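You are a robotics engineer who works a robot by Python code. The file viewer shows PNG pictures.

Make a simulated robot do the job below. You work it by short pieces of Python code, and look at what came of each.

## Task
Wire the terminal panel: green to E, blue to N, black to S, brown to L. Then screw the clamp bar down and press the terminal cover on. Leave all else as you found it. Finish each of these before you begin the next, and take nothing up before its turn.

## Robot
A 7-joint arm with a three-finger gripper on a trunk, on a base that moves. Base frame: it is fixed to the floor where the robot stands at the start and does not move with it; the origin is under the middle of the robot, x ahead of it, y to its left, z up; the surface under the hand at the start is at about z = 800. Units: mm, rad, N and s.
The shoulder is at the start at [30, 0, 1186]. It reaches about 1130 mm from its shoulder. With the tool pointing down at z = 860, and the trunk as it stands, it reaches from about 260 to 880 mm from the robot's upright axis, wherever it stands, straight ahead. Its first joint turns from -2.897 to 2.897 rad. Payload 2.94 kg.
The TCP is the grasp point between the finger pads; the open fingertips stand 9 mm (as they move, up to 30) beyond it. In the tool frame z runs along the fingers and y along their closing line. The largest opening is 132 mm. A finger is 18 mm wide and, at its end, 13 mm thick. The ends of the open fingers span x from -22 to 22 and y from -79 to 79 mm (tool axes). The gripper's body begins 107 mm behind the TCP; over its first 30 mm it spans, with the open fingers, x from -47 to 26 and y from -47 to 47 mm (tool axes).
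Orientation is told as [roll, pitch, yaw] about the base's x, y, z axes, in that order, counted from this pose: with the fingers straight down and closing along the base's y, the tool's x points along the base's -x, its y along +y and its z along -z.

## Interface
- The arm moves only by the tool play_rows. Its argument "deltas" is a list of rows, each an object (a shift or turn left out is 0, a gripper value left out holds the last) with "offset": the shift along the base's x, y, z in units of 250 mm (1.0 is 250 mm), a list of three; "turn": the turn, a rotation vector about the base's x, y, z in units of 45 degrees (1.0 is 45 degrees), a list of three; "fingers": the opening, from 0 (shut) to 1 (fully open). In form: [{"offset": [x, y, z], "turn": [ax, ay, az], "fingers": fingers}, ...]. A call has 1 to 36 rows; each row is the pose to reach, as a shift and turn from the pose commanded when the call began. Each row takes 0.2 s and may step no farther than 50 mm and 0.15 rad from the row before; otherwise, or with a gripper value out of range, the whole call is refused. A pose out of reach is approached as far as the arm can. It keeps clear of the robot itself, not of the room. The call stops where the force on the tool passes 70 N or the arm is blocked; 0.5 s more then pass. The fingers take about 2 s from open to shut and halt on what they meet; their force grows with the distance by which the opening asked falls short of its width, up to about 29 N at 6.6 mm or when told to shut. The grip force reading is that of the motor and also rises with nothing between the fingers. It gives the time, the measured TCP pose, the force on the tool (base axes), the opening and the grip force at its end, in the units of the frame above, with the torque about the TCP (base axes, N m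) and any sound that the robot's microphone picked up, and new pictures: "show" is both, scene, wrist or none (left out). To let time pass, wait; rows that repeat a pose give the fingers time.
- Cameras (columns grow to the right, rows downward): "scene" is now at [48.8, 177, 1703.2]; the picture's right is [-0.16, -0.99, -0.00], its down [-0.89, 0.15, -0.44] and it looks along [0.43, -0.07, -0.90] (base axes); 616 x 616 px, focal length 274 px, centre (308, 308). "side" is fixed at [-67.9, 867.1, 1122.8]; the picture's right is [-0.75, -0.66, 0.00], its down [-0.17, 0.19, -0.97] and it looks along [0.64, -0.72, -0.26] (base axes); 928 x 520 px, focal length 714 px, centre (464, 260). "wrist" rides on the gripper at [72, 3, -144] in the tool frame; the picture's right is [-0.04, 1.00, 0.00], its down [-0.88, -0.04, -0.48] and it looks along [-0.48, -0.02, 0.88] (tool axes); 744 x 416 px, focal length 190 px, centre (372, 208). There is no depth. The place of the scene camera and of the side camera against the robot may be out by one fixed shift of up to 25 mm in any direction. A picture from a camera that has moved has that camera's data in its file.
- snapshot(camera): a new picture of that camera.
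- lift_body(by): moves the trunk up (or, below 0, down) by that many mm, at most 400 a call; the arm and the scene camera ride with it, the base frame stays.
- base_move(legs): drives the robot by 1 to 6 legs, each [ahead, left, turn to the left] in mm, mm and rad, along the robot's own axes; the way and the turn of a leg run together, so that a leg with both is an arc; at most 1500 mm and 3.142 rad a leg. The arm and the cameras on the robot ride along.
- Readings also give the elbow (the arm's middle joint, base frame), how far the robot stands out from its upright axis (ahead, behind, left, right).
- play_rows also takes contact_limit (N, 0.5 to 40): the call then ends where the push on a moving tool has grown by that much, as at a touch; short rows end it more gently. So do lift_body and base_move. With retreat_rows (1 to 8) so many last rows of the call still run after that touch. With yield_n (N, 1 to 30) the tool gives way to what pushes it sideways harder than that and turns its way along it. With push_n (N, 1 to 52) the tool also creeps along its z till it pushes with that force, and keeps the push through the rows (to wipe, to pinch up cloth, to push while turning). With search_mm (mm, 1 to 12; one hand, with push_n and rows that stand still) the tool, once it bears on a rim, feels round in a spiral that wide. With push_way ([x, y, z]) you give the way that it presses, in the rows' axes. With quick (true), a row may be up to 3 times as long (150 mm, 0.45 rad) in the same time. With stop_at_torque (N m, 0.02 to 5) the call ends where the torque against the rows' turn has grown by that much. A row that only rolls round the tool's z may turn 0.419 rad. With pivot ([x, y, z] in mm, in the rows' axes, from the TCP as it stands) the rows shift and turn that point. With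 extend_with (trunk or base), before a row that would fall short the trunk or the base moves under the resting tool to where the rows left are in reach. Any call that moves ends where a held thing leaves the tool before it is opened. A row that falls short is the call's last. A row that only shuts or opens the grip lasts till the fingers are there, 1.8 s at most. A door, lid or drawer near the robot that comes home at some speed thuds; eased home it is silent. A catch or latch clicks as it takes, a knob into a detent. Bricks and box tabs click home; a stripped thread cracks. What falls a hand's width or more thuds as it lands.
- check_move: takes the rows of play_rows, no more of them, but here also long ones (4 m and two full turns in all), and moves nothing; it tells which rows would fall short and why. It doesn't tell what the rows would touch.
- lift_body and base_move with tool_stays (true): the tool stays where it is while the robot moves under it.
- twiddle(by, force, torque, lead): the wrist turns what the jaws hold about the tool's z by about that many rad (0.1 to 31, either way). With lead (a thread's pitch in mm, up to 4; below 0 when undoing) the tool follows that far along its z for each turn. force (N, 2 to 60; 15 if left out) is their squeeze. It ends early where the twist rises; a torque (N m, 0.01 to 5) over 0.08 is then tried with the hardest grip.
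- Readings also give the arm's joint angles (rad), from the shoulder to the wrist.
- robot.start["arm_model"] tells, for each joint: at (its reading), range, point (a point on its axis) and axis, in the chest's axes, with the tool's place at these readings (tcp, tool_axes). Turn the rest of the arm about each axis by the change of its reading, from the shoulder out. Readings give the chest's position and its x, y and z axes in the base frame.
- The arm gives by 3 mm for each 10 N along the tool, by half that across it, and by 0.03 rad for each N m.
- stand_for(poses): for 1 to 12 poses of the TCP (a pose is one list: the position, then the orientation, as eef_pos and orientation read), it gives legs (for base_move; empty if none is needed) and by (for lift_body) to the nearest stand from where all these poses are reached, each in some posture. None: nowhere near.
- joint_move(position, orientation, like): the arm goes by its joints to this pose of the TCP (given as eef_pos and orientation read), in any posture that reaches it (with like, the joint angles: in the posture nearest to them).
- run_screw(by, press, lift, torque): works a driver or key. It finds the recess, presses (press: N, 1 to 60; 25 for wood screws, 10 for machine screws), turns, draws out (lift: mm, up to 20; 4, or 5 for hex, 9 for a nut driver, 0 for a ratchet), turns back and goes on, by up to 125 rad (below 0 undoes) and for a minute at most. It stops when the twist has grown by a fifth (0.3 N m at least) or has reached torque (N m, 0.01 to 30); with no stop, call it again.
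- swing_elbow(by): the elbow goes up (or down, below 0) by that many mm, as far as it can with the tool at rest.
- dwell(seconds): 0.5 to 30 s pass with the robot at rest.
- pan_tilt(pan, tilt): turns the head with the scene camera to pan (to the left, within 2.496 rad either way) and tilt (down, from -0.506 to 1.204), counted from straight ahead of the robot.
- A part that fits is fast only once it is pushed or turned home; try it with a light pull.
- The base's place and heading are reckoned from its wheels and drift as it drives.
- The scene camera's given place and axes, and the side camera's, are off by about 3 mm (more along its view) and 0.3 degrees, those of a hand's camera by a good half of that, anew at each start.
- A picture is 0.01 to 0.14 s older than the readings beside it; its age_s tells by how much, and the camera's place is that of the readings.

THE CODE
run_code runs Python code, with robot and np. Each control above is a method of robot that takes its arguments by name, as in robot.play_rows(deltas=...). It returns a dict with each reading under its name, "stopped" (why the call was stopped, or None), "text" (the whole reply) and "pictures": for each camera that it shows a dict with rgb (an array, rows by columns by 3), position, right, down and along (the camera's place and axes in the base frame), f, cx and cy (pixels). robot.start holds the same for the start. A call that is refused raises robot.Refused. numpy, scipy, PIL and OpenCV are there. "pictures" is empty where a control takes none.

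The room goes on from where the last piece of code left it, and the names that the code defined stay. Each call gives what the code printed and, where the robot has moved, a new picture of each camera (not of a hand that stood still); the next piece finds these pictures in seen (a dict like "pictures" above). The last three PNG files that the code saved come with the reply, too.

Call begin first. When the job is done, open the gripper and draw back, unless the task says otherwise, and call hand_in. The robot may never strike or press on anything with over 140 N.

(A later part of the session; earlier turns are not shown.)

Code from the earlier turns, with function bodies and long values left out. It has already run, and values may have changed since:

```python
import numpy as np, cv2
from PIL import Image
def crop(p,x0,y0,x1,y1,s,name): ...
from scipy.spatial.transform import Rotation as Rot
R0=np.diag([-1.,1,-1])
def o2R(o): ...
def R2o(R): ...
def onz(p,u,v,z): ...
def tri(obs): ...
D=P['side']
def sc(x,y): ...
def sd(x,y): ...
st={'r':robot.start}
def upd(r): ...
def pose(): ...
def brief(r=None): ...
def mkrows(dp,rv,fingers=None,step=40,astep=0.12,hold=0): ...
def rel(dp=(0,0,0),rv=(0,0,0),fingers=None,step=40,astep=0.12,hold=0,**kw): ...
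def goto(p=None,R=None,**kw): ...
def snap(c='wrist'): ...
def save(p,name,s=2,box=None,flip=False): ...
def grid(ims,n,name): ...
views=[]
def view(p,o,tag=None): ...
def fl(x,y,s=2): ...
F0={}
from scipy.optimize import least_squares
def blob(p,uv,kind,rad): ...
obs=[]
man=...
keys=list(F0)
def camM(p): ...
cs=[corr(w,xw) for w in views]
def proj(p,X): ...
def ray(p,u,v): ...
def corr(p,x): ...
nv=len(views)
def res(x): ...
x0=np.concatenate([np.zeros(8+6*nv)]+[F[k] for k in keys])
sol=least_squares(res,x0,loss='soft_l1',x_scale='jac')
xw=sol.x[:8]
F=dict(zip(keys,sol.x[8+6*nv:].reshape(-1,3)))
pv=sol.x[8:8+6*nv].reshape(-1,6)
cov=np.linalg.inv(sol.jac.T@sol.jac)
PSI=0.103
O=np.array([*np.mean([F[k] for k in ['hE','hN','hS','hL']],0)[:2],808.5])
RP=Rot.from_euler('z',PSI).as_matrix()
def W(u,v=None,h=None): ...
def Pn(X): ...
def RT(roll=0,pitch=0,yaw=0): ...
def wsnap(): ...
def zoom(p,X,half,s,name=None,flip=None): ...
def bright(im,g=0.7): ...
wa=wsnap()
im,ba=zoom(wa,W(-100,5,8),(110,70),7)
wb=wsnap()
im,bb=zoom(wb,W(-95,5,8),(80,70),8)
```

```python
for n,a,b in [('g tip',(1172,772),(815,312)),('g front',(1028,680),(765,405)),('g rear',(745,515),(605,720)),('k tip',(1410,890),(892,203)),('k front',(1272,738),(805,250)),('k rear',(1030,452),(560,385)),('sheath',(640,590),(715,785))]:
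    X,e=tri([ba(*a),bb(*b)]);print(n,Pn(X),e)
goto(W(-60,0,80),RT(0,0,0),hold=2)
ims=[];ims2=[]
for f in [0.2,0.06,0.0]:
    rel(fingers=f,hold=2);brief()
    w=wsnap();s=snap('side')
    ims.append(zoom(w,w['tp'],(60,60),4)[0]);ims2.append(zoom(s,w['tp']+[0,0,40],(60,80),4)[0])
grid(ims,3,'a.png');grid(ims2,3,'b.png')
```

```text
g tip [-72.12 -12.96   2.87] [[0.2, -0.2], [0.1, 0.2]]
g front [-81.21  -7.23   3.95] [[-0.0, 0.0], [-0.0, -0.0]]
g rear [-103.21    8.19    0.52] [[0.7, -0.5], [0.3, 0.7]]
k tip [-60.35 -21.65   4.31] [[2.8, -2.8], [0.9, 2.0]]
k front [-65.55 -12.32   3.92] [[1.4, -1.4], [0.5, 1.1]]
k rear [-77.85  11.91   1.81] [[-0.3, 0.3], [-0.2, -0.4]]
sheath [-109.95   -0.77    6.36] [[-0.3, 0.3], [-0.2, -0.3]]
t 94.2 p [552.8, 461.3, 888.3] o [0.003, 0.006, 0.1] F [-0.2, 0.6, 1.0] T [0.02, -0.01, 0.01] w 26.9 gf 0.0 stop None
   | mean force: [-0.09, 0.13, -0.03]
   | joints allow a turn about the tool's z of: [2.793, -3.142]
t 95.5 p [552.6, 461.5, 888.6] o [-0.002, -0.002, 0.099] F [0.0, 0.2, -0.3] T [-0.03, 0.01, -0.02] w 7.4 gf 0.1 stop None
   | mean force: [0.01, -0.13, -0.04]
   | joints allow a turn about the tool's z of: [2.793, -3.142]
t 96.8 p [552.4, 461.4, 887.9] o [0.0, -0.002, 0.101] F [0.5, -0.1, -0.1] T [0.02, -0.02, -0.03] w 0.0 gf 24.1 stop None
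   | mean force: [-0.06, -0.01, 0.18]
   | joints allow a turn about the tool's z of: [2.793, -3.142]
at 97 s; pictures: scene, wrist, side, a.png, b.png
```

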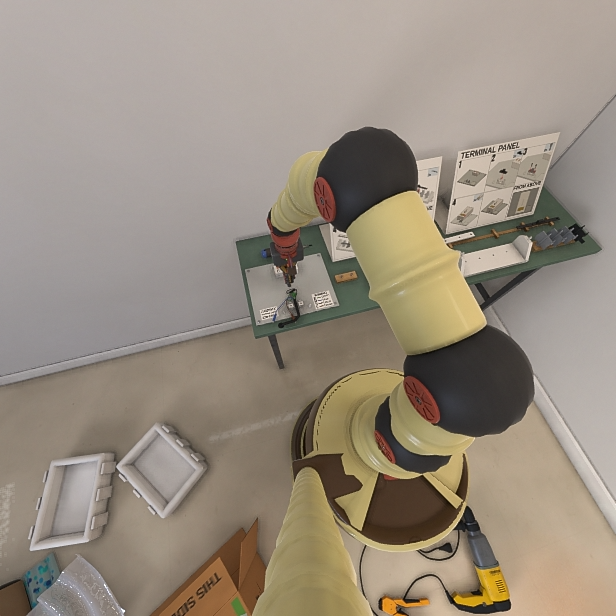

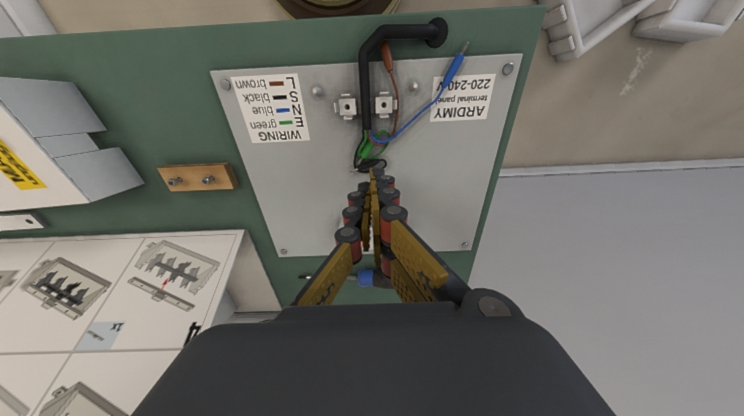

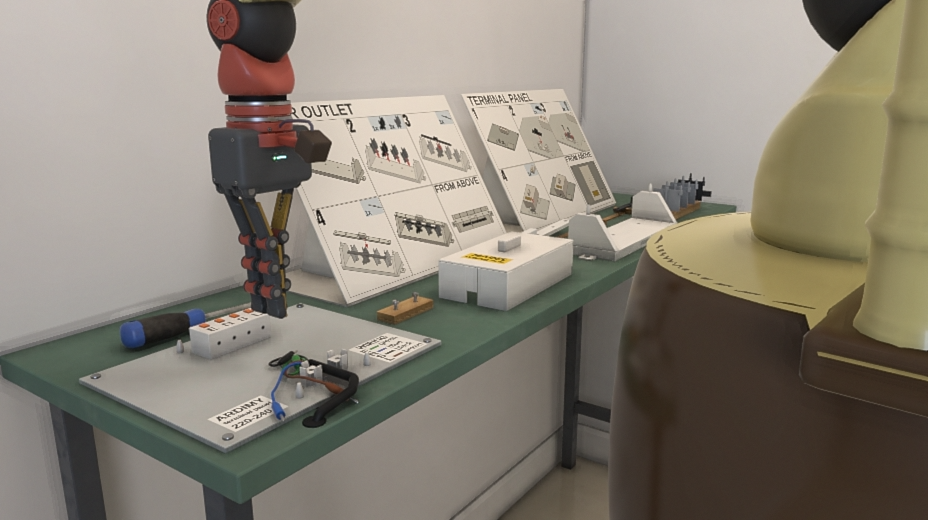

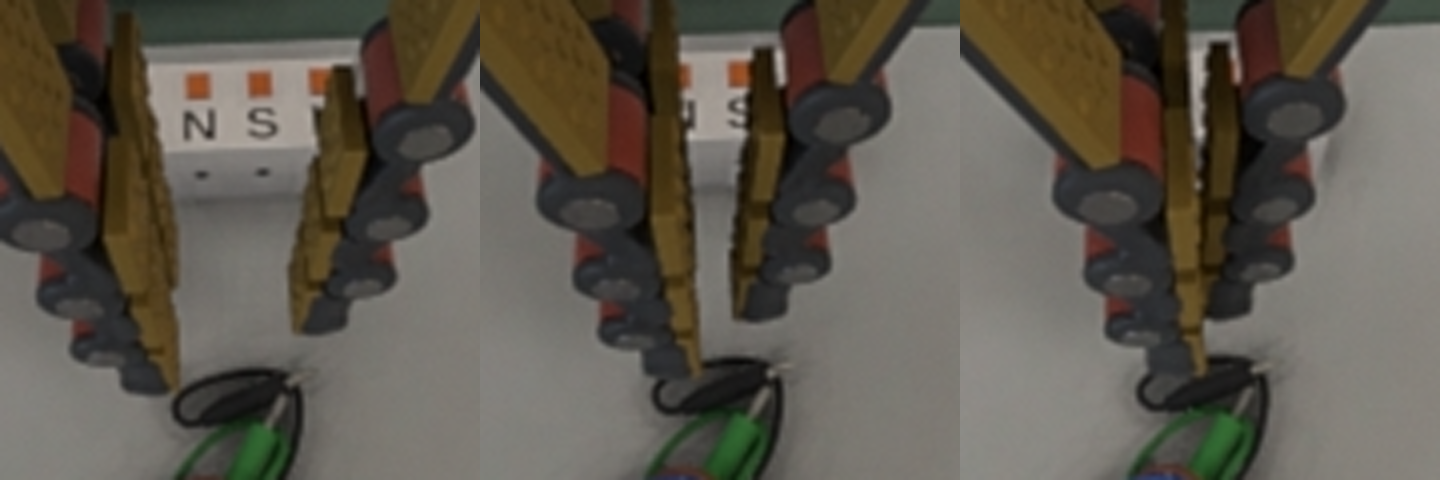

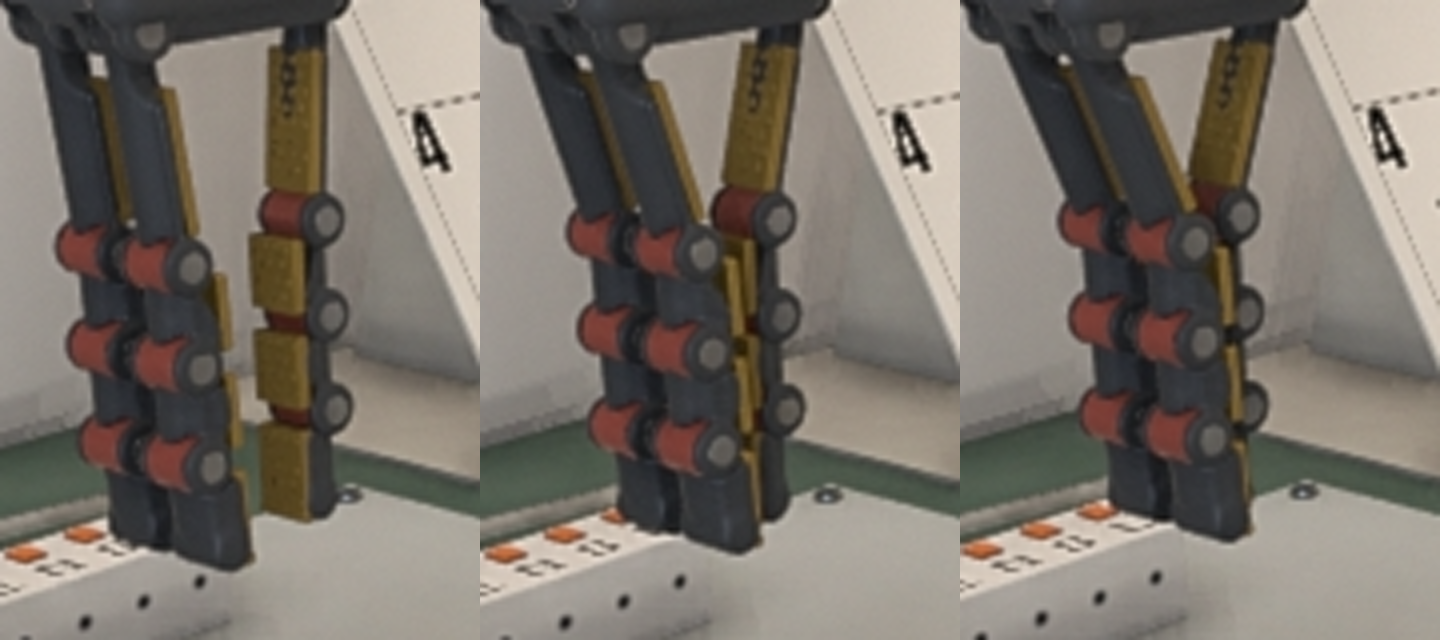

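```python
def fw(mm): return float(np.clip(mm/132.,0,1))
def down(d,cl=2.0,step=2.0,vec=(0,0,-1),**kw):
    return rel(np.array(vec,float)*d,step=step,contact_limit=cl,**kw)
goto(W(-60,-80,50),RT(),fingers=fw(20),hold=2);brief()
fing={}
for wd in [20,8,0]:
    goto(W(-60,-80,38),RT(),fingers=fw(wd),hold=4)
    w=wsnap();s=snap('side');fing[wd]=(w,s)
    down(20,1.5,1.0);brief();print(Pn(pose()[0]))
    upd(robot.dwell(seconds=0.6));brief();print(Pn(pose()[0]))
    rel((0,0,10))
ims=[zoom(fing[k][0],fing[k][0]['tp']+[0,0,-25],(35,35),7)[0] for k in fing];grid(ims,3,'a.png')
```

```text
t 101.8 p [558.3, 382.8, 858.2] o [0.0, 0.0, 0.101] F [-0.3, 0.4, -0.6] T [0.0, -0.02, -0.02] w 20.1 gf 0.2 stop None
   | mean force: [0.3, -0.75, -0.72]
   | joints allow a turn about the tool's z of: [2.967, -2.967]
t 106.0 p [561.4, 378.4, 835.2] o [0.0, 0.0, 0.101] F [0.7, 0.5, -1.3] T [0.0, -0.02, -0.01] w 20.1 gf 0.0 stop stopped in row 12: the force on the tool changed by as much as was asked; the commanded pose now lies on the row's line, as far along as the tool got
   | joints allow a turn about the tool's z of: [2.967, -2.967]
   | stopped in row 12: the force on the tool changed by as much as was asked; the commanded pose now lies on the row's line, as far along as the tool got
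[-59.2 -82.4  26.7]
t 106.6 p [560.7, 379.5, 834.7] o [0.0, 0.0, 0.101] F [0.3, 0.4, 0.1] T [-0.01, 0.02, 0.0] w 19.6 gf 0.0 stop None
   | mean force: [0.0, -0.48, 0.34]
[-59.79 -81.23  26.2 ]
t 112.9 p [559.1, 380.4, 834.6] o [-0.002, 0.001, 0.109] F [0.6, 0.6, -0.1] T [0.0, 0.03, 0.03] w 8.2 gf 0.0 stop stopped in row 16: the force on the tool changed by as much as was asked; the commanded pose now lies on the row's line, as far along as the tool got
   | joints allow a turn about the tool's z of: [2.967, -2.967]
   | stopped in row 16: the force on the tool changed by as much as was asked; the commanded pose now lies on the row's line, as far along as the tool got
[-61.28 -80.17  26.1 ]
t 113.5 p [559.1, 380.4, 834.8] o [-0.002, 0.001, 0.109] F [-0.3, 1.4, -1.0] T [-0.03, -0.01, 0.0] w 8.2 gf 0.0 stop None
   | mean force: [0.05, 0.11, 0.14]
[-61.28 -80.17  26.3 ]
t 119.2 p [560.2, 380.8, 833.2] o [0.006, -0.002, 0.101] F [1.0, 0.9, 0.2] T [0.0, 0.03, -0.03] w 0.0 gf 24.5 stop stopped in row 16: the force on the tool changed by as much as was asked; the commanded pose now lies on the row's line, as far along as the tool got
   | joints allow a turn about the tool's z of: [2.967, -2.967]
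   | stopped in row 16: the force on the tool changed by as much as was asked; the commanded pose now lies on the row's line, as far along as the tool got
[-60.15 -79.89  24.7 ]
t 119.8 p [560.2, 380.8, 833.2] o [0.006, -0.002, 0.101] F [0.4, -0.2, -0.4] T [-0.03, 0.0, 0.0] w 0.0 gf 24.0 stop None
   | mean force: [-0.12, -0.03, 0.03]
[-60.15 -79.89  24.7 ]
at 121 s; pictures: scene, wrist, side, a.png
```

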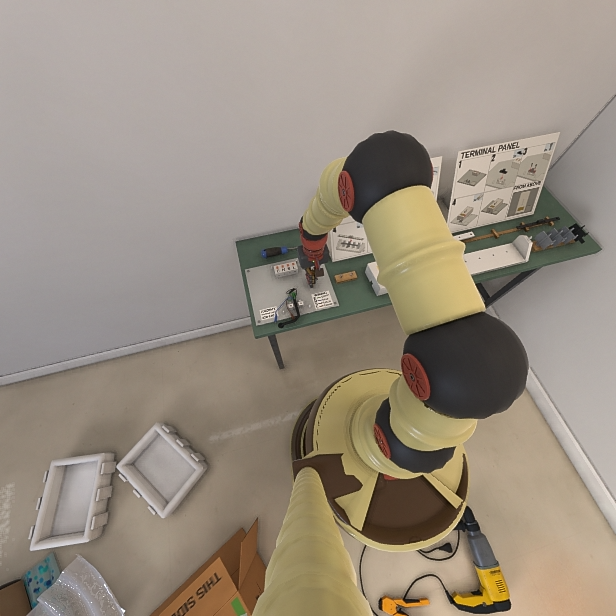

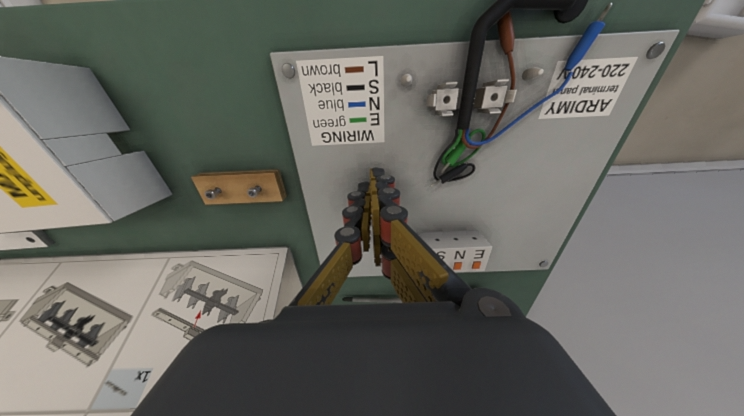

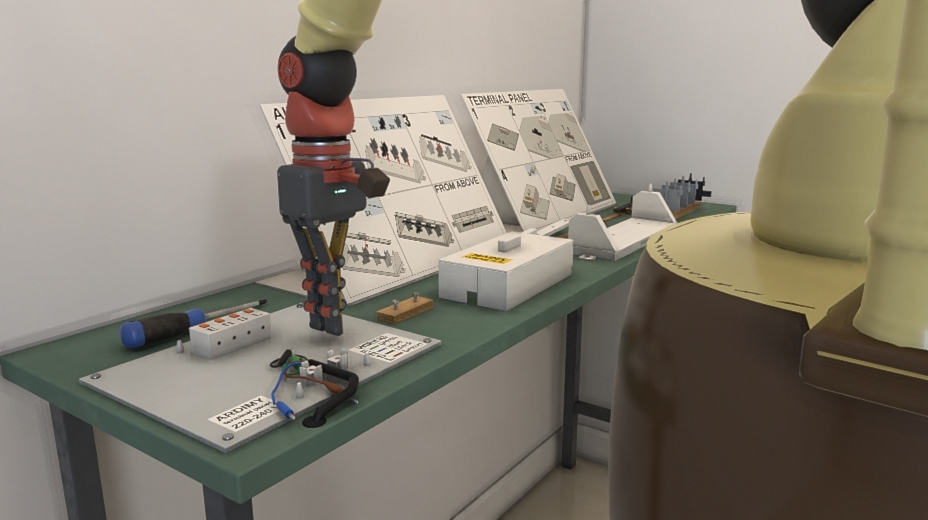

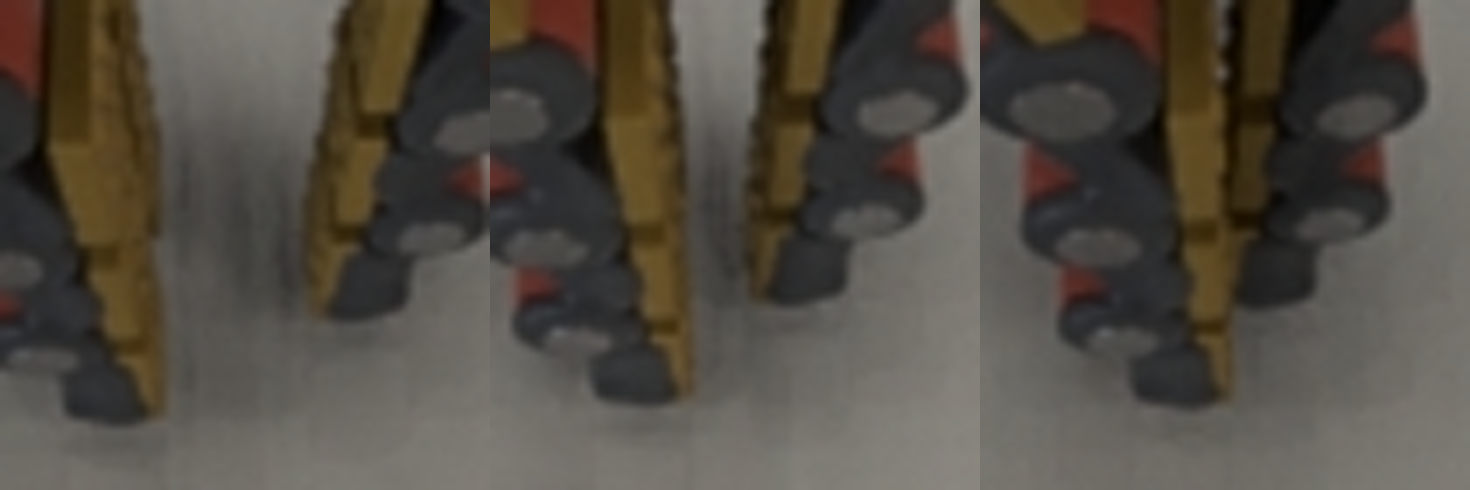

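```python
# camera in tool frame (mean over views)
allw=[corr(v,xw) for v in views]
Ct=np.mean([v['tR'].T@(v['position']-v['tp']) for v in allw],0)
Mt=Rot.from_matrix([v['tR'].T@camM(v) for v in allw]).mean().as_matrix()
print(Ct,Mt)
TC={'position':Ct,'right':Mt[:,0],'down':Mt[:,1],'along':Mt[:,2],'f':allw[0]['f'],'k1':xw[7],'cx':372.,'cy':208.}
def onplane(p,u,v,n,c):
    o,d=ray(p,u,v);n=np.array(n,float);return o+d*(c-o@n)/(d@n)
for j,(k,a,b) in enumerate([(20,(165,415),(308,320)),(8,(692,400),(752,303)),(0,(1235,403),(1225,308))]):
    _,bk=zoom(fing[k][0],fing[k][0]['tp']+[0,0,-25],(35,35),7)
    print(k,onplane(TC,*bk(a[0]-490*j,a[1])[1:],[1,0,0],22),onplane(TC,*bk(b[0]-490*j,b[1])[1:],[1,0,0],9))
goto(W(-60,-80,31),RT(),fingers=fw(8),hold=3)
for i in range(8):
    rel((0,0,-1),hold=3);r=st['r'];print(Pn(pose()[0]),r.get('mean force'),r['grip_width'])
    if r['mean force'][2]>4: break
rel((0,0,25))
```

```text
[  72.47    3.79 -145.02] [[-0.04 -0.88 -0.48]
 [ 1.   -0.04 -0.02]
 [-0.   -0.48  0.88]]
20 [22.   10.29 23.41] [ 9.   -9.21 25.83]
8 [22.    4.62 23.8 ] [ 9.   -3.89 24.07]
0 [22.   -0.41 22.78] [ 9.    0.28 22.84]
[-58.85 -80.93  29.3 ] [0.16, 0.27, 0.01] 8.0
[-58.85 -80.93  29.3 ] [0.09, 0.11, 0.06] 8.0
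[-60.25 -78.87  26.  ] [0.13, -0.32, 0.1] 8.0
[-58.   -79.51  26.7 ] [0.16, 0.0, -0.34] 8.0
[-58.24 -79.88  24.3 ] [-0.23, 0.34, 1.38] 8.0
[-57.14 -80.9   25.1 ] [0.5, 0.95, 2.21] 8.0
[-57.58 -81.26  25.  ] [1.46, 1.58, 3.88] 8.0
[-57.57 -81.16  25.  ] [-0.54, 0.65, 6.96] 8.0
at 134 s; pictures: scene, wrist, side
```

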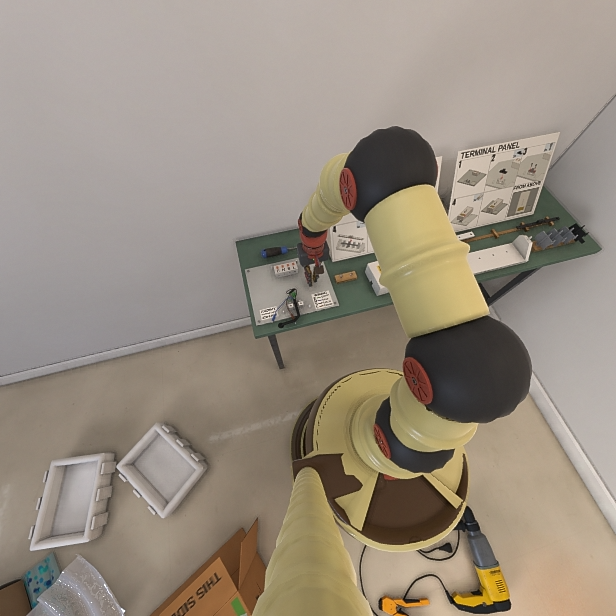

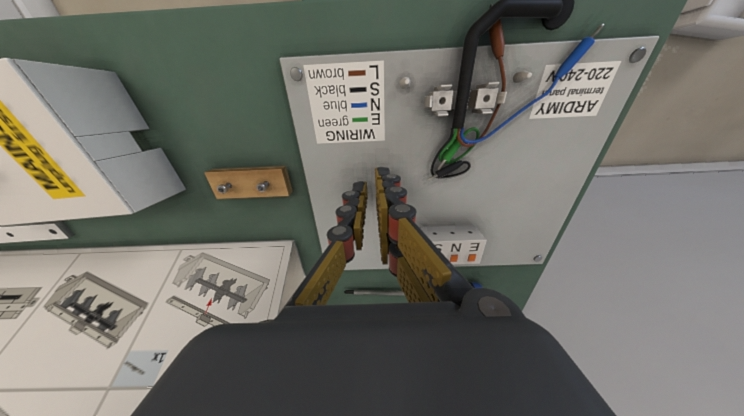

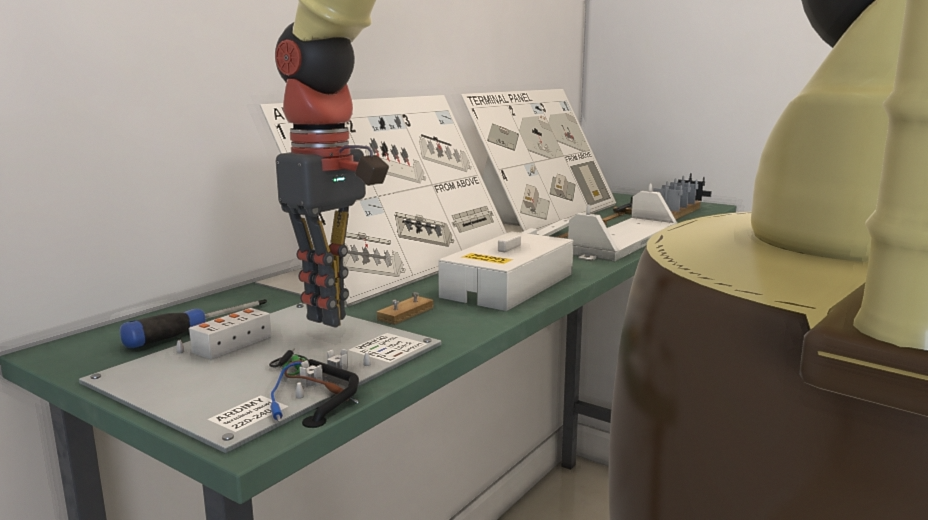

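```python
FP={'hE':[0,30,15],'hN':[0,10,15],'hS':[0,-10,15],'hL':[0,-30,15],'bE':[24.2,30,30.4],'bN':[24.2,10,30.4],'bS':[24.2,-10,30.4],'bL':[24.2,-30,30.4],'pL':[-132,18,13],'pR':[-132,-18,13],
'cFL':[68,147.5,0],'cFR':[68,-147.5,0],'cNL':[-167.4,147.5,0],'cNR':[-167.4,-147.5,0]}
Ds=dict(D);Ds['rgb']=np.mean([v['side']['rgb'] for v in views[4:8]],0).astype(np.uint8)
so={}
for k,xy in {'hE':(636,291),'hN':(697,270),'hS':(755,249),'hL':(811,229)}.items():
    g=np.array(sd(*xy)[1:])+.5; so[k]=blob(D,g,'d',3.5)
for k,xy in {'bE':(577,222),'bN':(637,201),'bS':(697,182),'bL':(755,163)}.items():
    g=np.array(sd(*xy)[1:])+.5; so[k]=blob(D,g,'o',7)
for k,xy in {'cFL':(77,432),'cNL':(660,712),'cNR':(1526,283),'cFR':(962,130),'pL':(1007,399),'pR':(1108,352)}.items(): so[k]=np.array(sd(*xy)[1:])+.5
def res(x):
    c=corr(D,x); return np.concatenate([(proj(c,W(FP[k]))-so[k])/(0.2 if k[0] in 'hb' else 0.5) for k in so]+[x[:3]/15,x[3:6]/0.006,x[6:7]/0.005,x[7:]/0.01])
s_=least_squares(res,np.zeros(8),x_scale='jac');xs=s_.x;print(xs*[1,1,1,1e3,1e3,1e3,1e3,1e3]);c=corr(D,xs)
for k in so: print(k,proj(c,W(FP[k]))-so[k])
def ssnap(): return corr(snap('side'),xs)
def toolcam(tp,tR,rgb=None):
    q=dict(TC);q['position']=tp+tR@Ct;q['right'],q['down'],q['along']=(tR@Mt).T;q['rgb']=rgb;q['tp']=tp;q['tR']=tR;return q
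def fix(w,use=None,verbose=True):
    """refine tool pose from panel features seen in wrist picture"""
    ob=[]
    for k in use or ['hE','hN','hS','hL','bE','bN','bS','bL','pL','pR']:
        X=W(FP[k]);uv=proj(w,X);d=np.linalg.norm(X-w['position'])
        if (X-w['position'])@w['along']<20 or not(5<uv[0]<739 and 5<uv[1]<300): continue
        rad={'h':4.0,'b':9,'p':5.0}[k[0]]*190/d
        b=blob(w,uv,'o' if k[0]=='b' else 'd',max(rad,3.2))
        if b is not None and np.linalg.norm(b-uv)<3.0:
            x0,y0=int(b[0]),int(b[1]);rr=int(max(rad,3.2))+1;pt=w['rgb'][max(0,y0-rr):y0+rr+1,max(0,x0-rr):x0+rr+1].mean(2)
            edge=np.concatenate([pt[0],pt[-1],pt[:,0],pt[:,-1]])
            if k[0]=='p' or edge.min()>0.68*np.median(edge) and np.median(edge)>85: ob.append((k,X,b))
    def mk(x): return toolcam(w['tp']+x[:3],Rot.from_rotvec(x[3:]).as_matrix()@w['tR'],w['rgb'])
    def res(x):
        c=mk(x);return np.concatenate([(proj(c,X)-b)/0.15 for k,X,b in ob]+[x[:3]/0.7,x[3:]/0.002])
    s=least_squares(res,np.zeros(6),loss='soft_l1',x_scale=[1,1,1,.002,.002,.002]);c=mk(s.x)
    if verbose: print('fix',[k for k,_,_ in ob],'d',s.x[:3]@RP,s.x[3:]*1e3,'rms',round(float(np.sqrt(np.mean(s.fun**2))),2),'tcp',Pn(c['tp']))
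    return c
def wsnap(): 
    p=snap('wrist');return toolcam(*pose(),p['rgb'])
def ortho(p,h=4,box=(-190,20,-90,90),s=6,name=None,g=0.75,gridmm=10):
    """top view in panel axes: up=+u, left=+v"""
    u0,u1,v0,v1=box
    uu=u1-(np.arange(int((u1-u0)*s))+.5)/s;vv=v1-(np.arange(int((v1-v0)*s))+.5)/s
    U,V=np.meshgrid(uu,vv,indexing='ij');X=W(np.stack([U,V,np.full_like(U,h)],-1))
    m=proj(p,X).astype(np.float32)-.5
    im=bright(cv2.remap(p['rgb'],m[...,0],m[...,1],cv2.INTER_CUBIC),g)
    if gridmm:
        for u in range(int(np.ceil(u0/gridmm))*gridmm,int(u1)+1,gridmm):
            cv2.putText(im,str(u),(2,int((u1-u)*s)+4),0,0.4,(255,255,0),1)
            for v in range(int(np.ceil(v0/gridmm))*gridmm,int(v1)+1,gridmm):
                cv2.drawMarker(im,(int((v1-v)*s),int((u1-u)*s)),(255,255,0),cv2.MARKER_CROSS,5,1)
        for v in range(int(np.ceil(v0/gridmm))*gridmm,int(v1)+1,gridmm): cv2.putText(im,str(v),(int((v1-v)*s)-10,12),0,0.4,(255,255,0),1)
    if name: Image.fromarray(im).save(name)
    return im
goto(W(-20,0,80),RT(),fingers=1,hold=3)
goto(W(-20,0,45),RT(),fingers=1,hold=3)
w=fix(wsnap());ortho(w,4,(-200,-30,-70,110),6,'a.png')
```

```text
[ 2.82  8.69  4.77 -2.12  0.36 -0.82 -1.92  1.96]
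hE [-0.35  0.18]
hN [-0.15  0.15]
hS [0.06 0.05]
hL [ 0.18 -0.01]
bE [-0.37 -0.05]
bN [0.04 0.01]
bS [ 0.21 -0.08]
bL [ 0.2  -0.16]
cFL [ 0.4  -0.22]
cNL [ 0.39 -0.77]
cNR [-0.71 -0.6 ]
cFR [ 0.35 -0.17]
pL [-0.06  0.57]
pR [0.7  0.69]
fix ['hE', 'hN', 'hS', 'hL', 'pL', 'pR'] d [-0.7   1.62  0.09] [0.12 0.56 0.27] rms 0.79 tcp [-21.27   0.27  45.29]
at 140 s; pictures: scene, wrist, side, a.png
```

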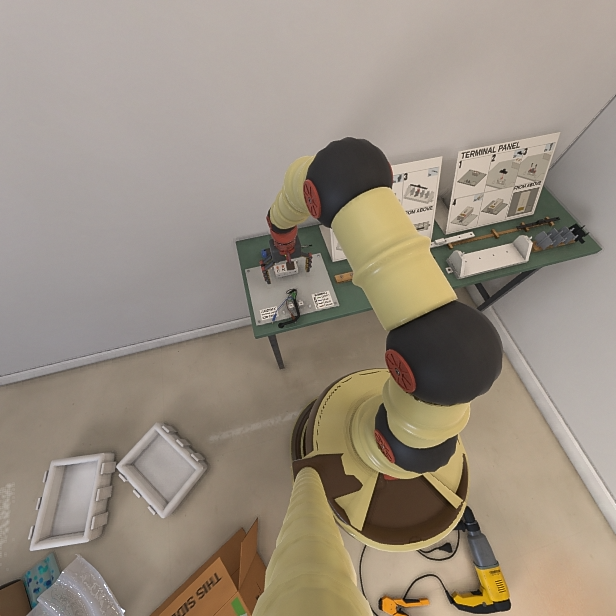

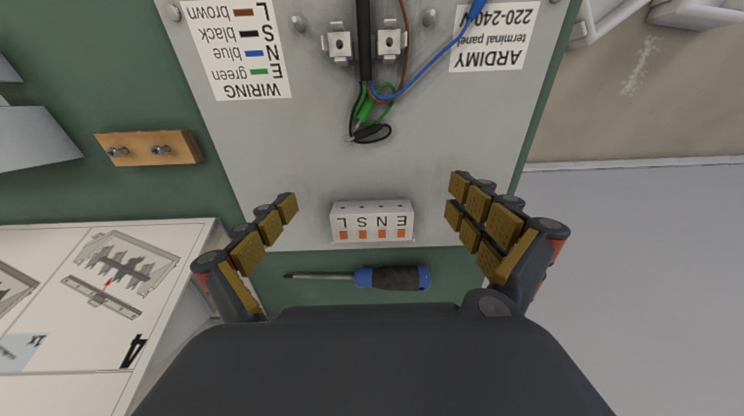

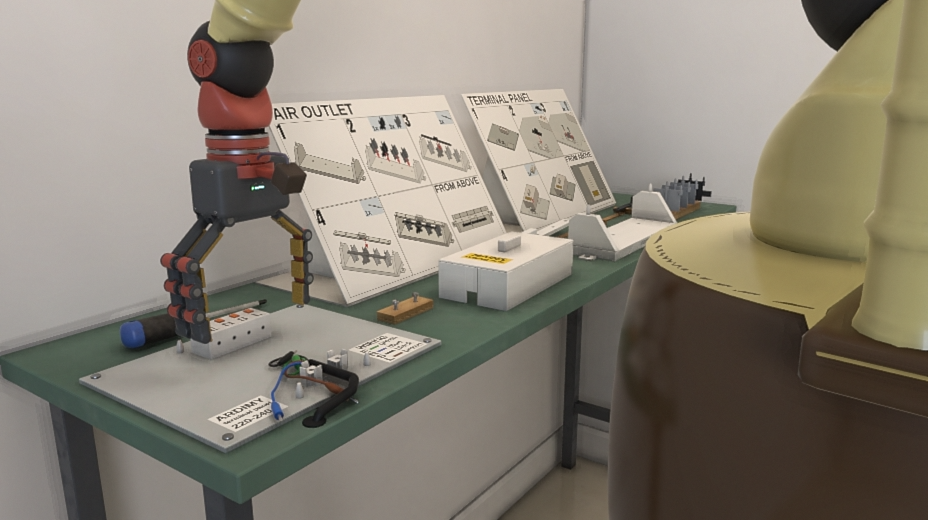

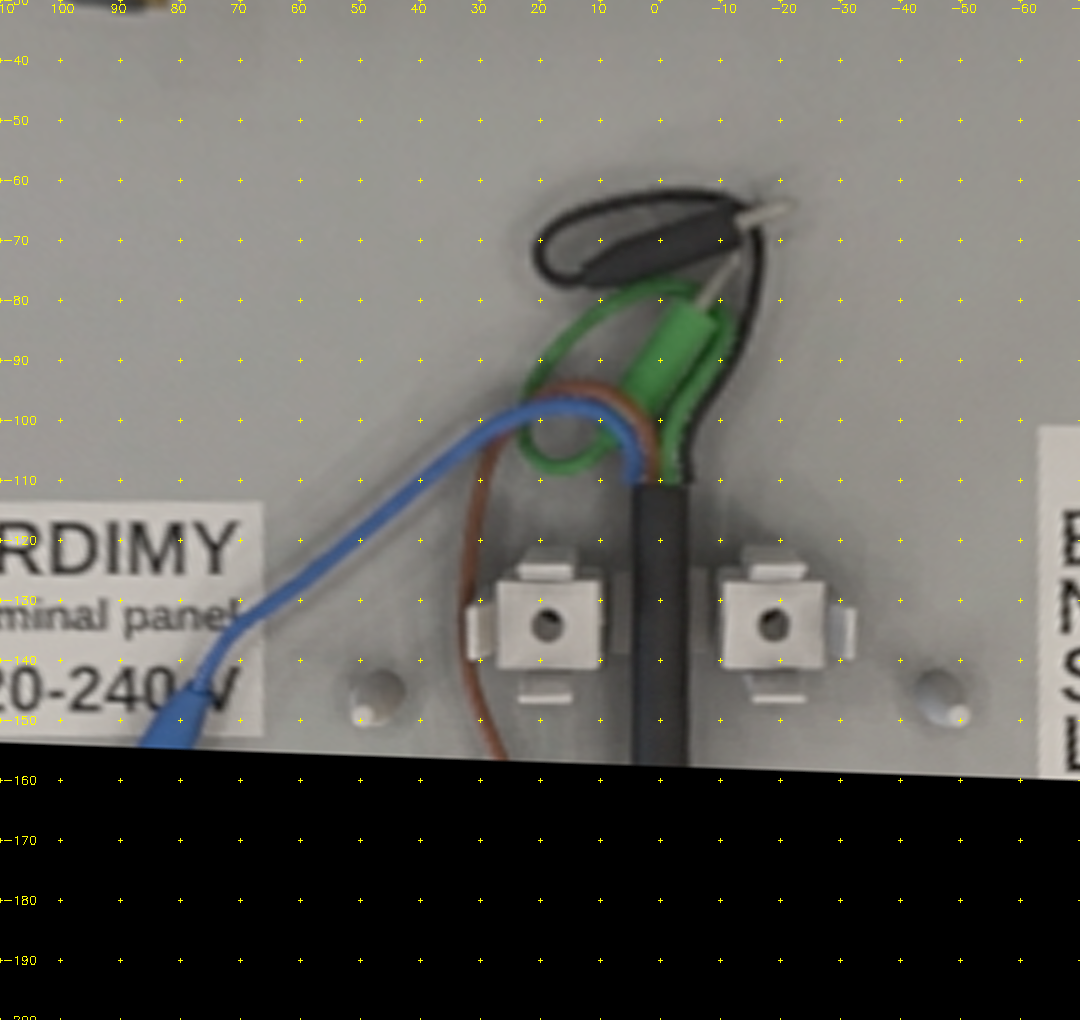

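```python
cmd={'p':w['tp'].copy(),'R':w['tR'].copy()}
def rel(dp=(0,0,0),rv=(0,0,0),fingers=None,step=40,astep=0.12,hold=0,**kw):
    dp=np.array(dp,float);rv=np.array(rv,float)
    n=max(1,int(np.ceil(max(np.linalg.norm(dp)/step,np.linalg.norm(rv)/astep))))
    k=int(np.ceil(n/(35-hold)))
    for j in range(k):
        r=upd(robot.play_rows(deltas=mkrows(dp/k,rv/k,fingers,step,astep,hold if j==k-1 else 0),**kw))
        pm,Rm=pose()
        if r['stopped'] or 'push_n' in kw or 'yield_n' in kw or 'pivot' in kw:
            cmd['p'],cmd['R']=pm,Rm
            if r['stopped']: break
        else:
            cmd['p']=cmd['p']+dp/k;cmd['R']=Rot.from_rotvec(rv/k).as_matrix()@cmd['R']
            if np.linalg.norm(cmd['p']-pm)>6: print('!! off by',pm-cmd['p'])
    return r
def goto(p=None,R=None,**kw):
    dp=np.zeros(3) if p is None else np.array(p,float)-cmd['p']
    if R is not None and np.shape(R)==(3,): R=o2R(R)
    rv=np.zeros(3) if R is None else Rot.from_matrix(R@cmd['R'].T).as_rotvec()
    return rel(dp,rv,**kw)
def sync(w=None,g=1.0):
    p,R=pose() if w is None else (w['tp'],w['tR'])
    cmd['p']=cmd['p']+g*(p-cmd['p']);cmd['R']=Rot.from_rotvec(g*Rot.from_matrix(R@cmd['R'].T).as_rotvec()).as_matrix()@cmd['R']
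def at(X,R,t): return W(X)-R@np.array(t,float)    # TCP place that puts tool point t at panel point X
def pb():
    r=st['r'];p,R=pose()
    print('t',r['time_s'],'P',Pn(p),'cmd',Pn(cmd['p']),'rpy',R2o(RP.T@R)*57.3,'F',np.array(r.get('mean force',r['force']))@RP,'T',r['torque'],'w',r['grip_width'],r['gripper_force'],'|',r['stopped'] and r['stopped'][:70])
    for l in r['text'].split('\n'):
        if not l.startswith(('time_s','eef_pos','orientation','force:','torque','grip_width','gripper_force','joint angles','elbow','trunk travel','robot x','stands out','chest','head pan','mean force','joints allow','stopped in row')): print('   |',l)
rel((0,0,40),fingers=fw(8))
goto(W(-80,20,90),RT(0,0,1.3))
goto(W(-80,20,90),RT(0,0,np.radians(147)))
Rn=RT(0,-0.5,np.radians(147));tpb=[22,10.5,25]
goto(at([-87,21,25],Rn,tpb),Rn,hold=3);pb()
w=fix(wsnap());s=ssnap()
print(st['r']['joint angles'])
im,_=zoom(w,W(-80,10,4),(90,70),5);im2,_=zoom(s,W(-80,10,14),(70,70),5);Image.fromarray(bright(np.hstack([im,im2]))).save('a.png')
```

```text
t 152.4 P [-87.52  34.63  57.9 ] cmd [-87.42  33.79  57.49] rpy [  0.11 -28.48 146.86] F [-0.38  0.33  0.23] T [0.01, 0.01, 0.0] w 7.4 0.1 | None
fix [] d [0. 0. 0.] [0. 0. 0.] rms 0.0 tcp [-87.52  34.63  57.9 ]
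[-0.209, 0.497, 0.731, 1.262, 0.349, 1.072, -2.691]
at 152 s; pictures: scene, wrist, side, a.png
```

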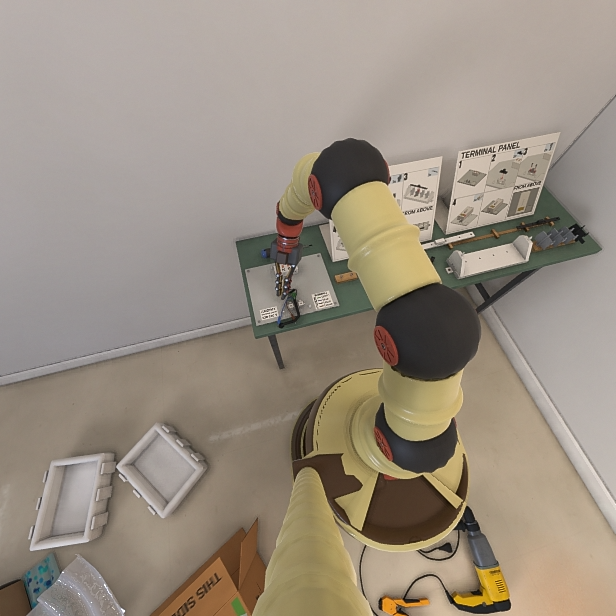

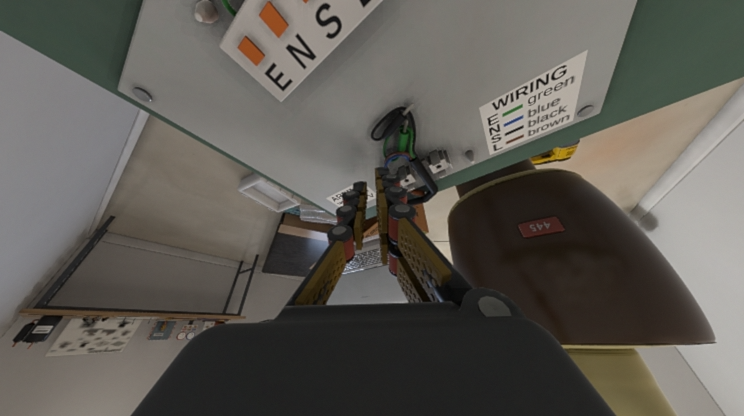

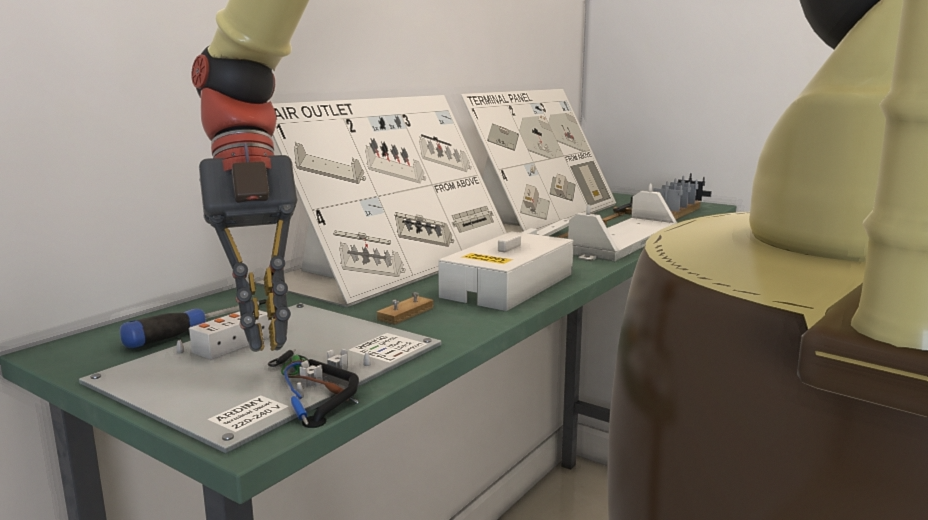

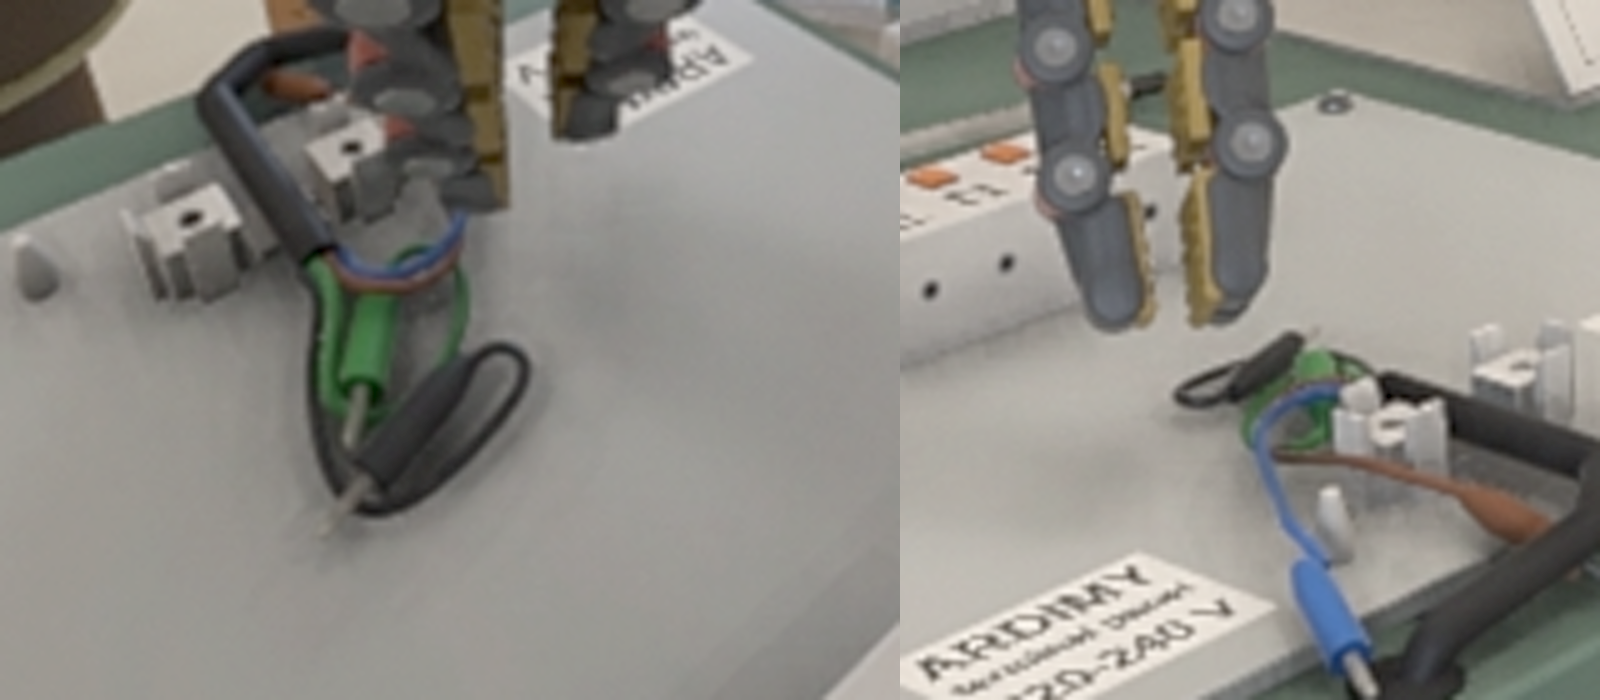

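```python
def look(X,half=(90,70),s=5):
    w=wsnap();sv=ssnap()
    im,bw=zoom(w,W(X),half,s);im2,bs=zoom(sv,W(X),(half[1],half[1]),s)
    return bright(np.hstack([im,im2])),w,sv
goto(at([-87,21,1.5],Rn,tpb),Rn,step=3,contact_limit=3,hold=2);pb()
L=[look([-80,10,8],(70,50),4)[0]]
d=np.array([0.84,-0.545,0])
for i in range(3):
    rel(RP@d*9,step=3,contact_limit=4,hold=1);pb()
    L.append(look([-80,10,8],(70,50),4)[0])
    if st['r']['stopped']: break
grid(L,2,'a.png')
```

```text
t 158.3 P [-86.59  35.84  34.8 ] cmd [-87.42  33.79  33.99] rpy [  0.11 -28.48 146.86] F [0.47 0.09 0.33] T [0.0, -0.01, -0.01] w 7.4 0.0 | None
t 159.6 P [-79.3   31.47  36.3 ] cmd [-79.86  28.89  33.99] rpy [  0.11 -28.48 146.86] F [-0.09  0.11  0.9 ] T [-0.03, 0.0, 0.03] w 7.4 0.1 | None
t 160.9 P [-70.37  25.52  35.5 ] cmd [-72.3   23.98  33.99] rpy [  0.23 -28.59 146.86] F [ 0.43  0.26 -0.3 ] T [0.02, 0.0, 0.01] w 7.4 0.1 | None
t 162.4 P [-64.48  20.19  32.4 ] cmd [-64.74  19.08  33.99] rpy [  0.17 -28.65 146.75] F [ 0.99 -0.1   0.9 ] T [0.02, 0.06, 0.02] w 7.4 0.0 | None
at 162 s; pictures: scene, wrist, side, a.png
```

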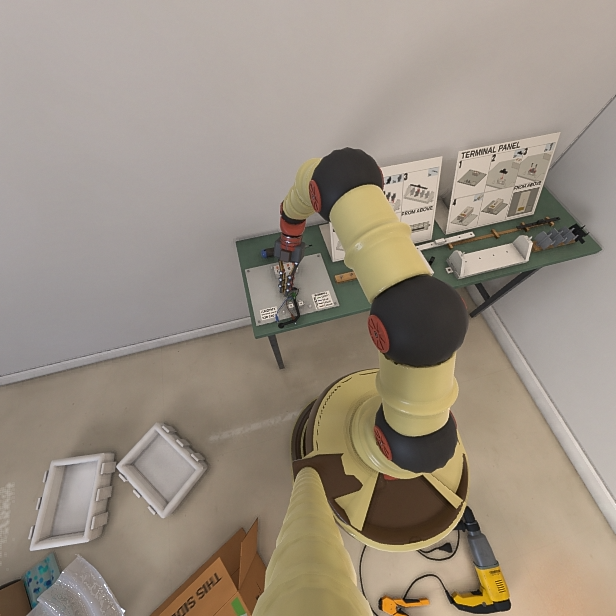

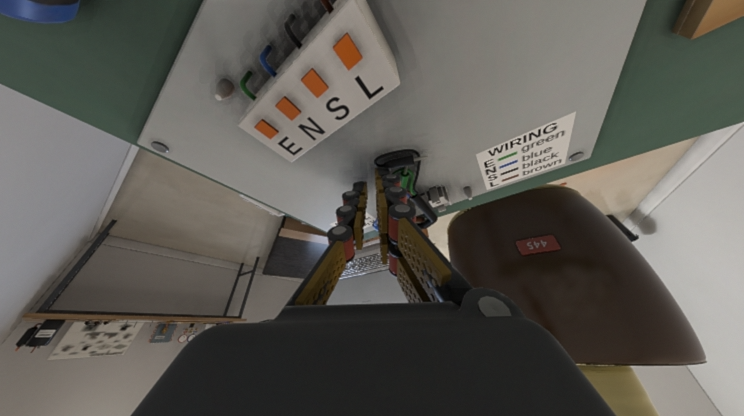

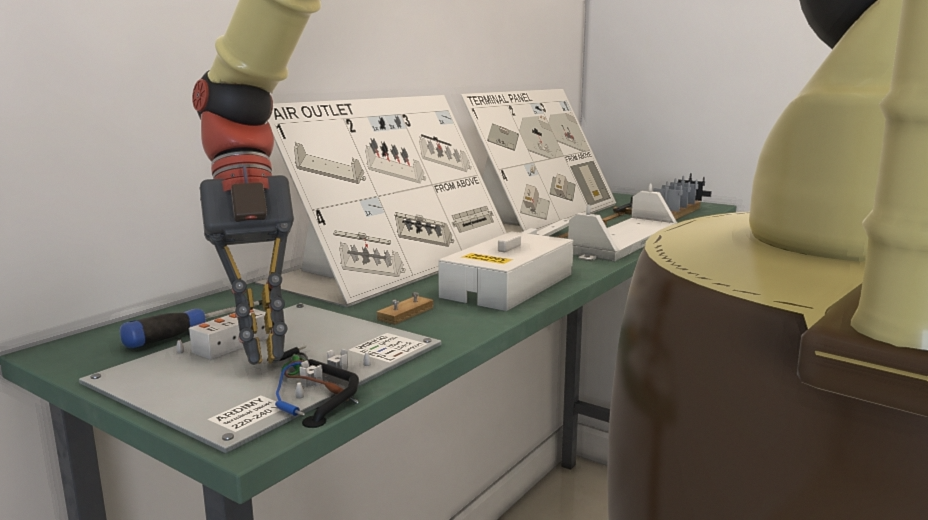

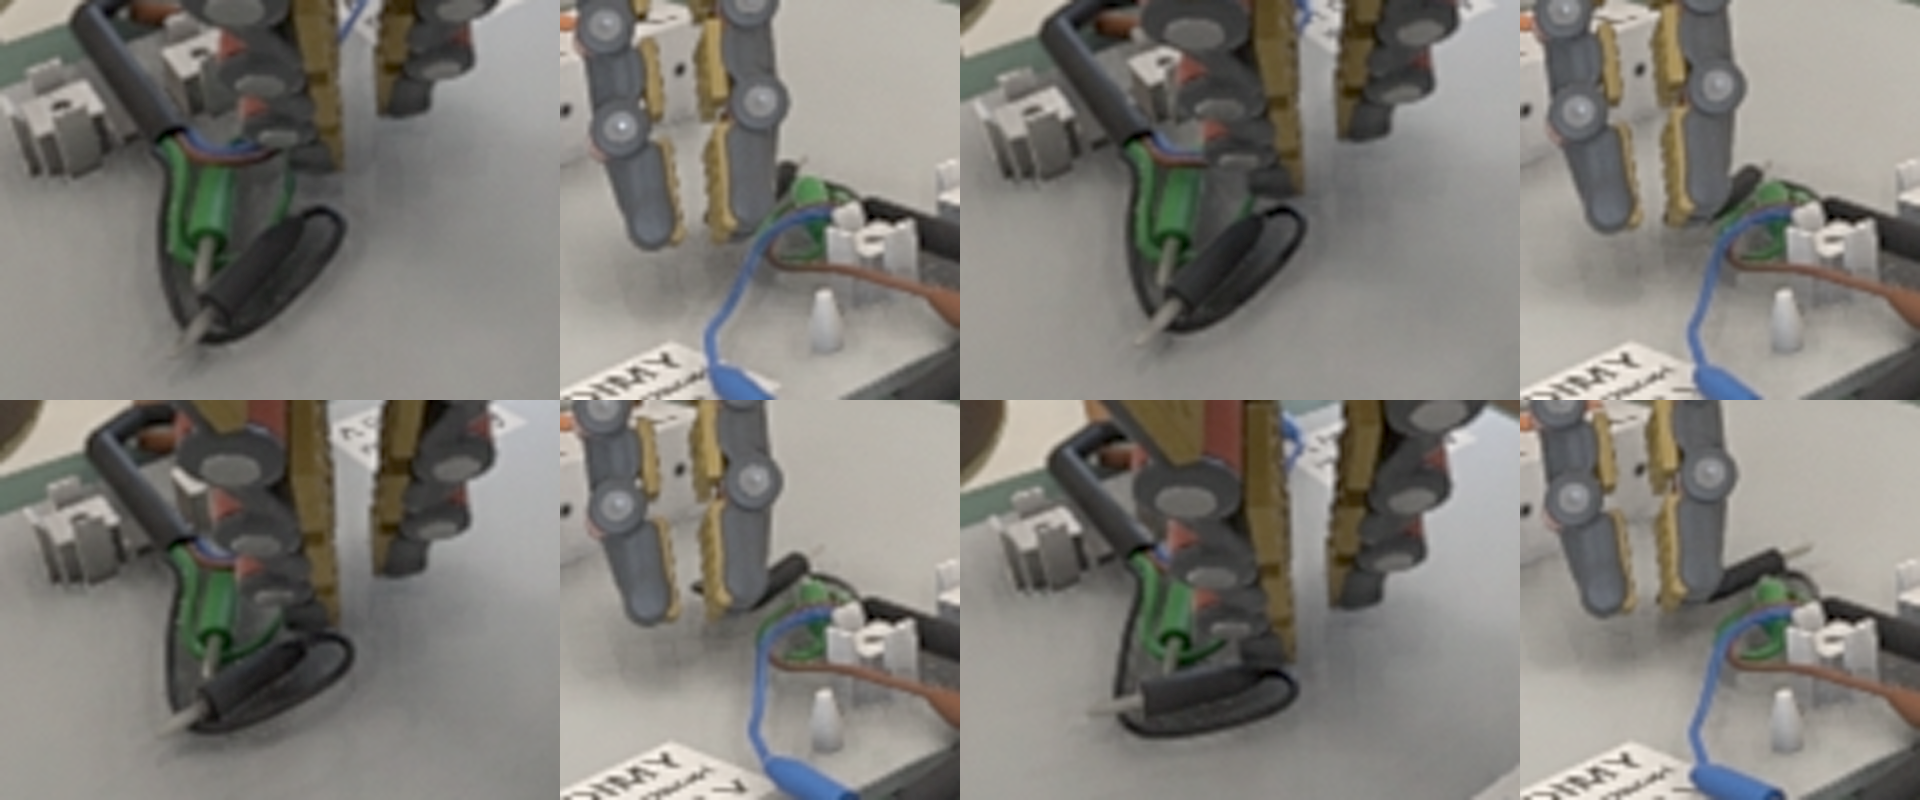

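```python
L=[]
for a in [-35,-50,-60]:
    d=np.array([np.cos(np.radians(a)),np.sin(np.radians(a)),0])
    rel(RP@d*10,step=3,contact_limit=4,hold=1);pb()
    L.append(look([-70,0,8],(70,50),4)[0])
    if st['r']['stopped']: break
rel(-RP@d*4+[0,0,2],step=3);rel((0,0,40),step=10)
L.append(look([-70,0,8],(70,50),4)[0])
grid(L,2,'a.png')
goto(W(-60,0,90),RT(0,0,1.3));goto(W(-45,0,70),RT(0,0,0),fingers=1,hold=3)
w=fix(wsnap());sync(w,.7);ortho(w,4,(-170,-10,-70,110),6,'b.png')
```

```text
t 167.2 P [-55.6   14.74  35.7 ] cmd [-56.55  13.34  33.99] rpy [  0.17 -28.65 146.75] F [-0.99  0.1   3.4 ] T [-0.01, 0.05, -0.02] w 7.4 0.1 | None
t 168.6 P [-48.1    7.54  35.3 ] cmd [-50.12   5.68  33.99] rpy [  0.11 -28.54 146.86] F [-0.05  0.51  1.3 ] T [-0.01, 0.02, 0.01] w 7.4 0.0 | None
t 170.0 P [-42.65  -2.98  35.8 ] cmd [-45.12  -2.98  33.99] rpy [  0.11 -28.54 146.86] F [ 0.22  0.18 -0.6 ] T [-0.02, -0.03, 0.01] w 7.4 0.0 | None
fix ['hE', 'hN', 'hS', 'hL', 'pL', 'pR'] d [-0.6   0.58 -0.75] [ 0.1   0.7  -1.05] rms 0.7 tcp [-43.7    1.97  70.35]
at 179 s; pictures: scene, wrist, side, a.png, b.png
```

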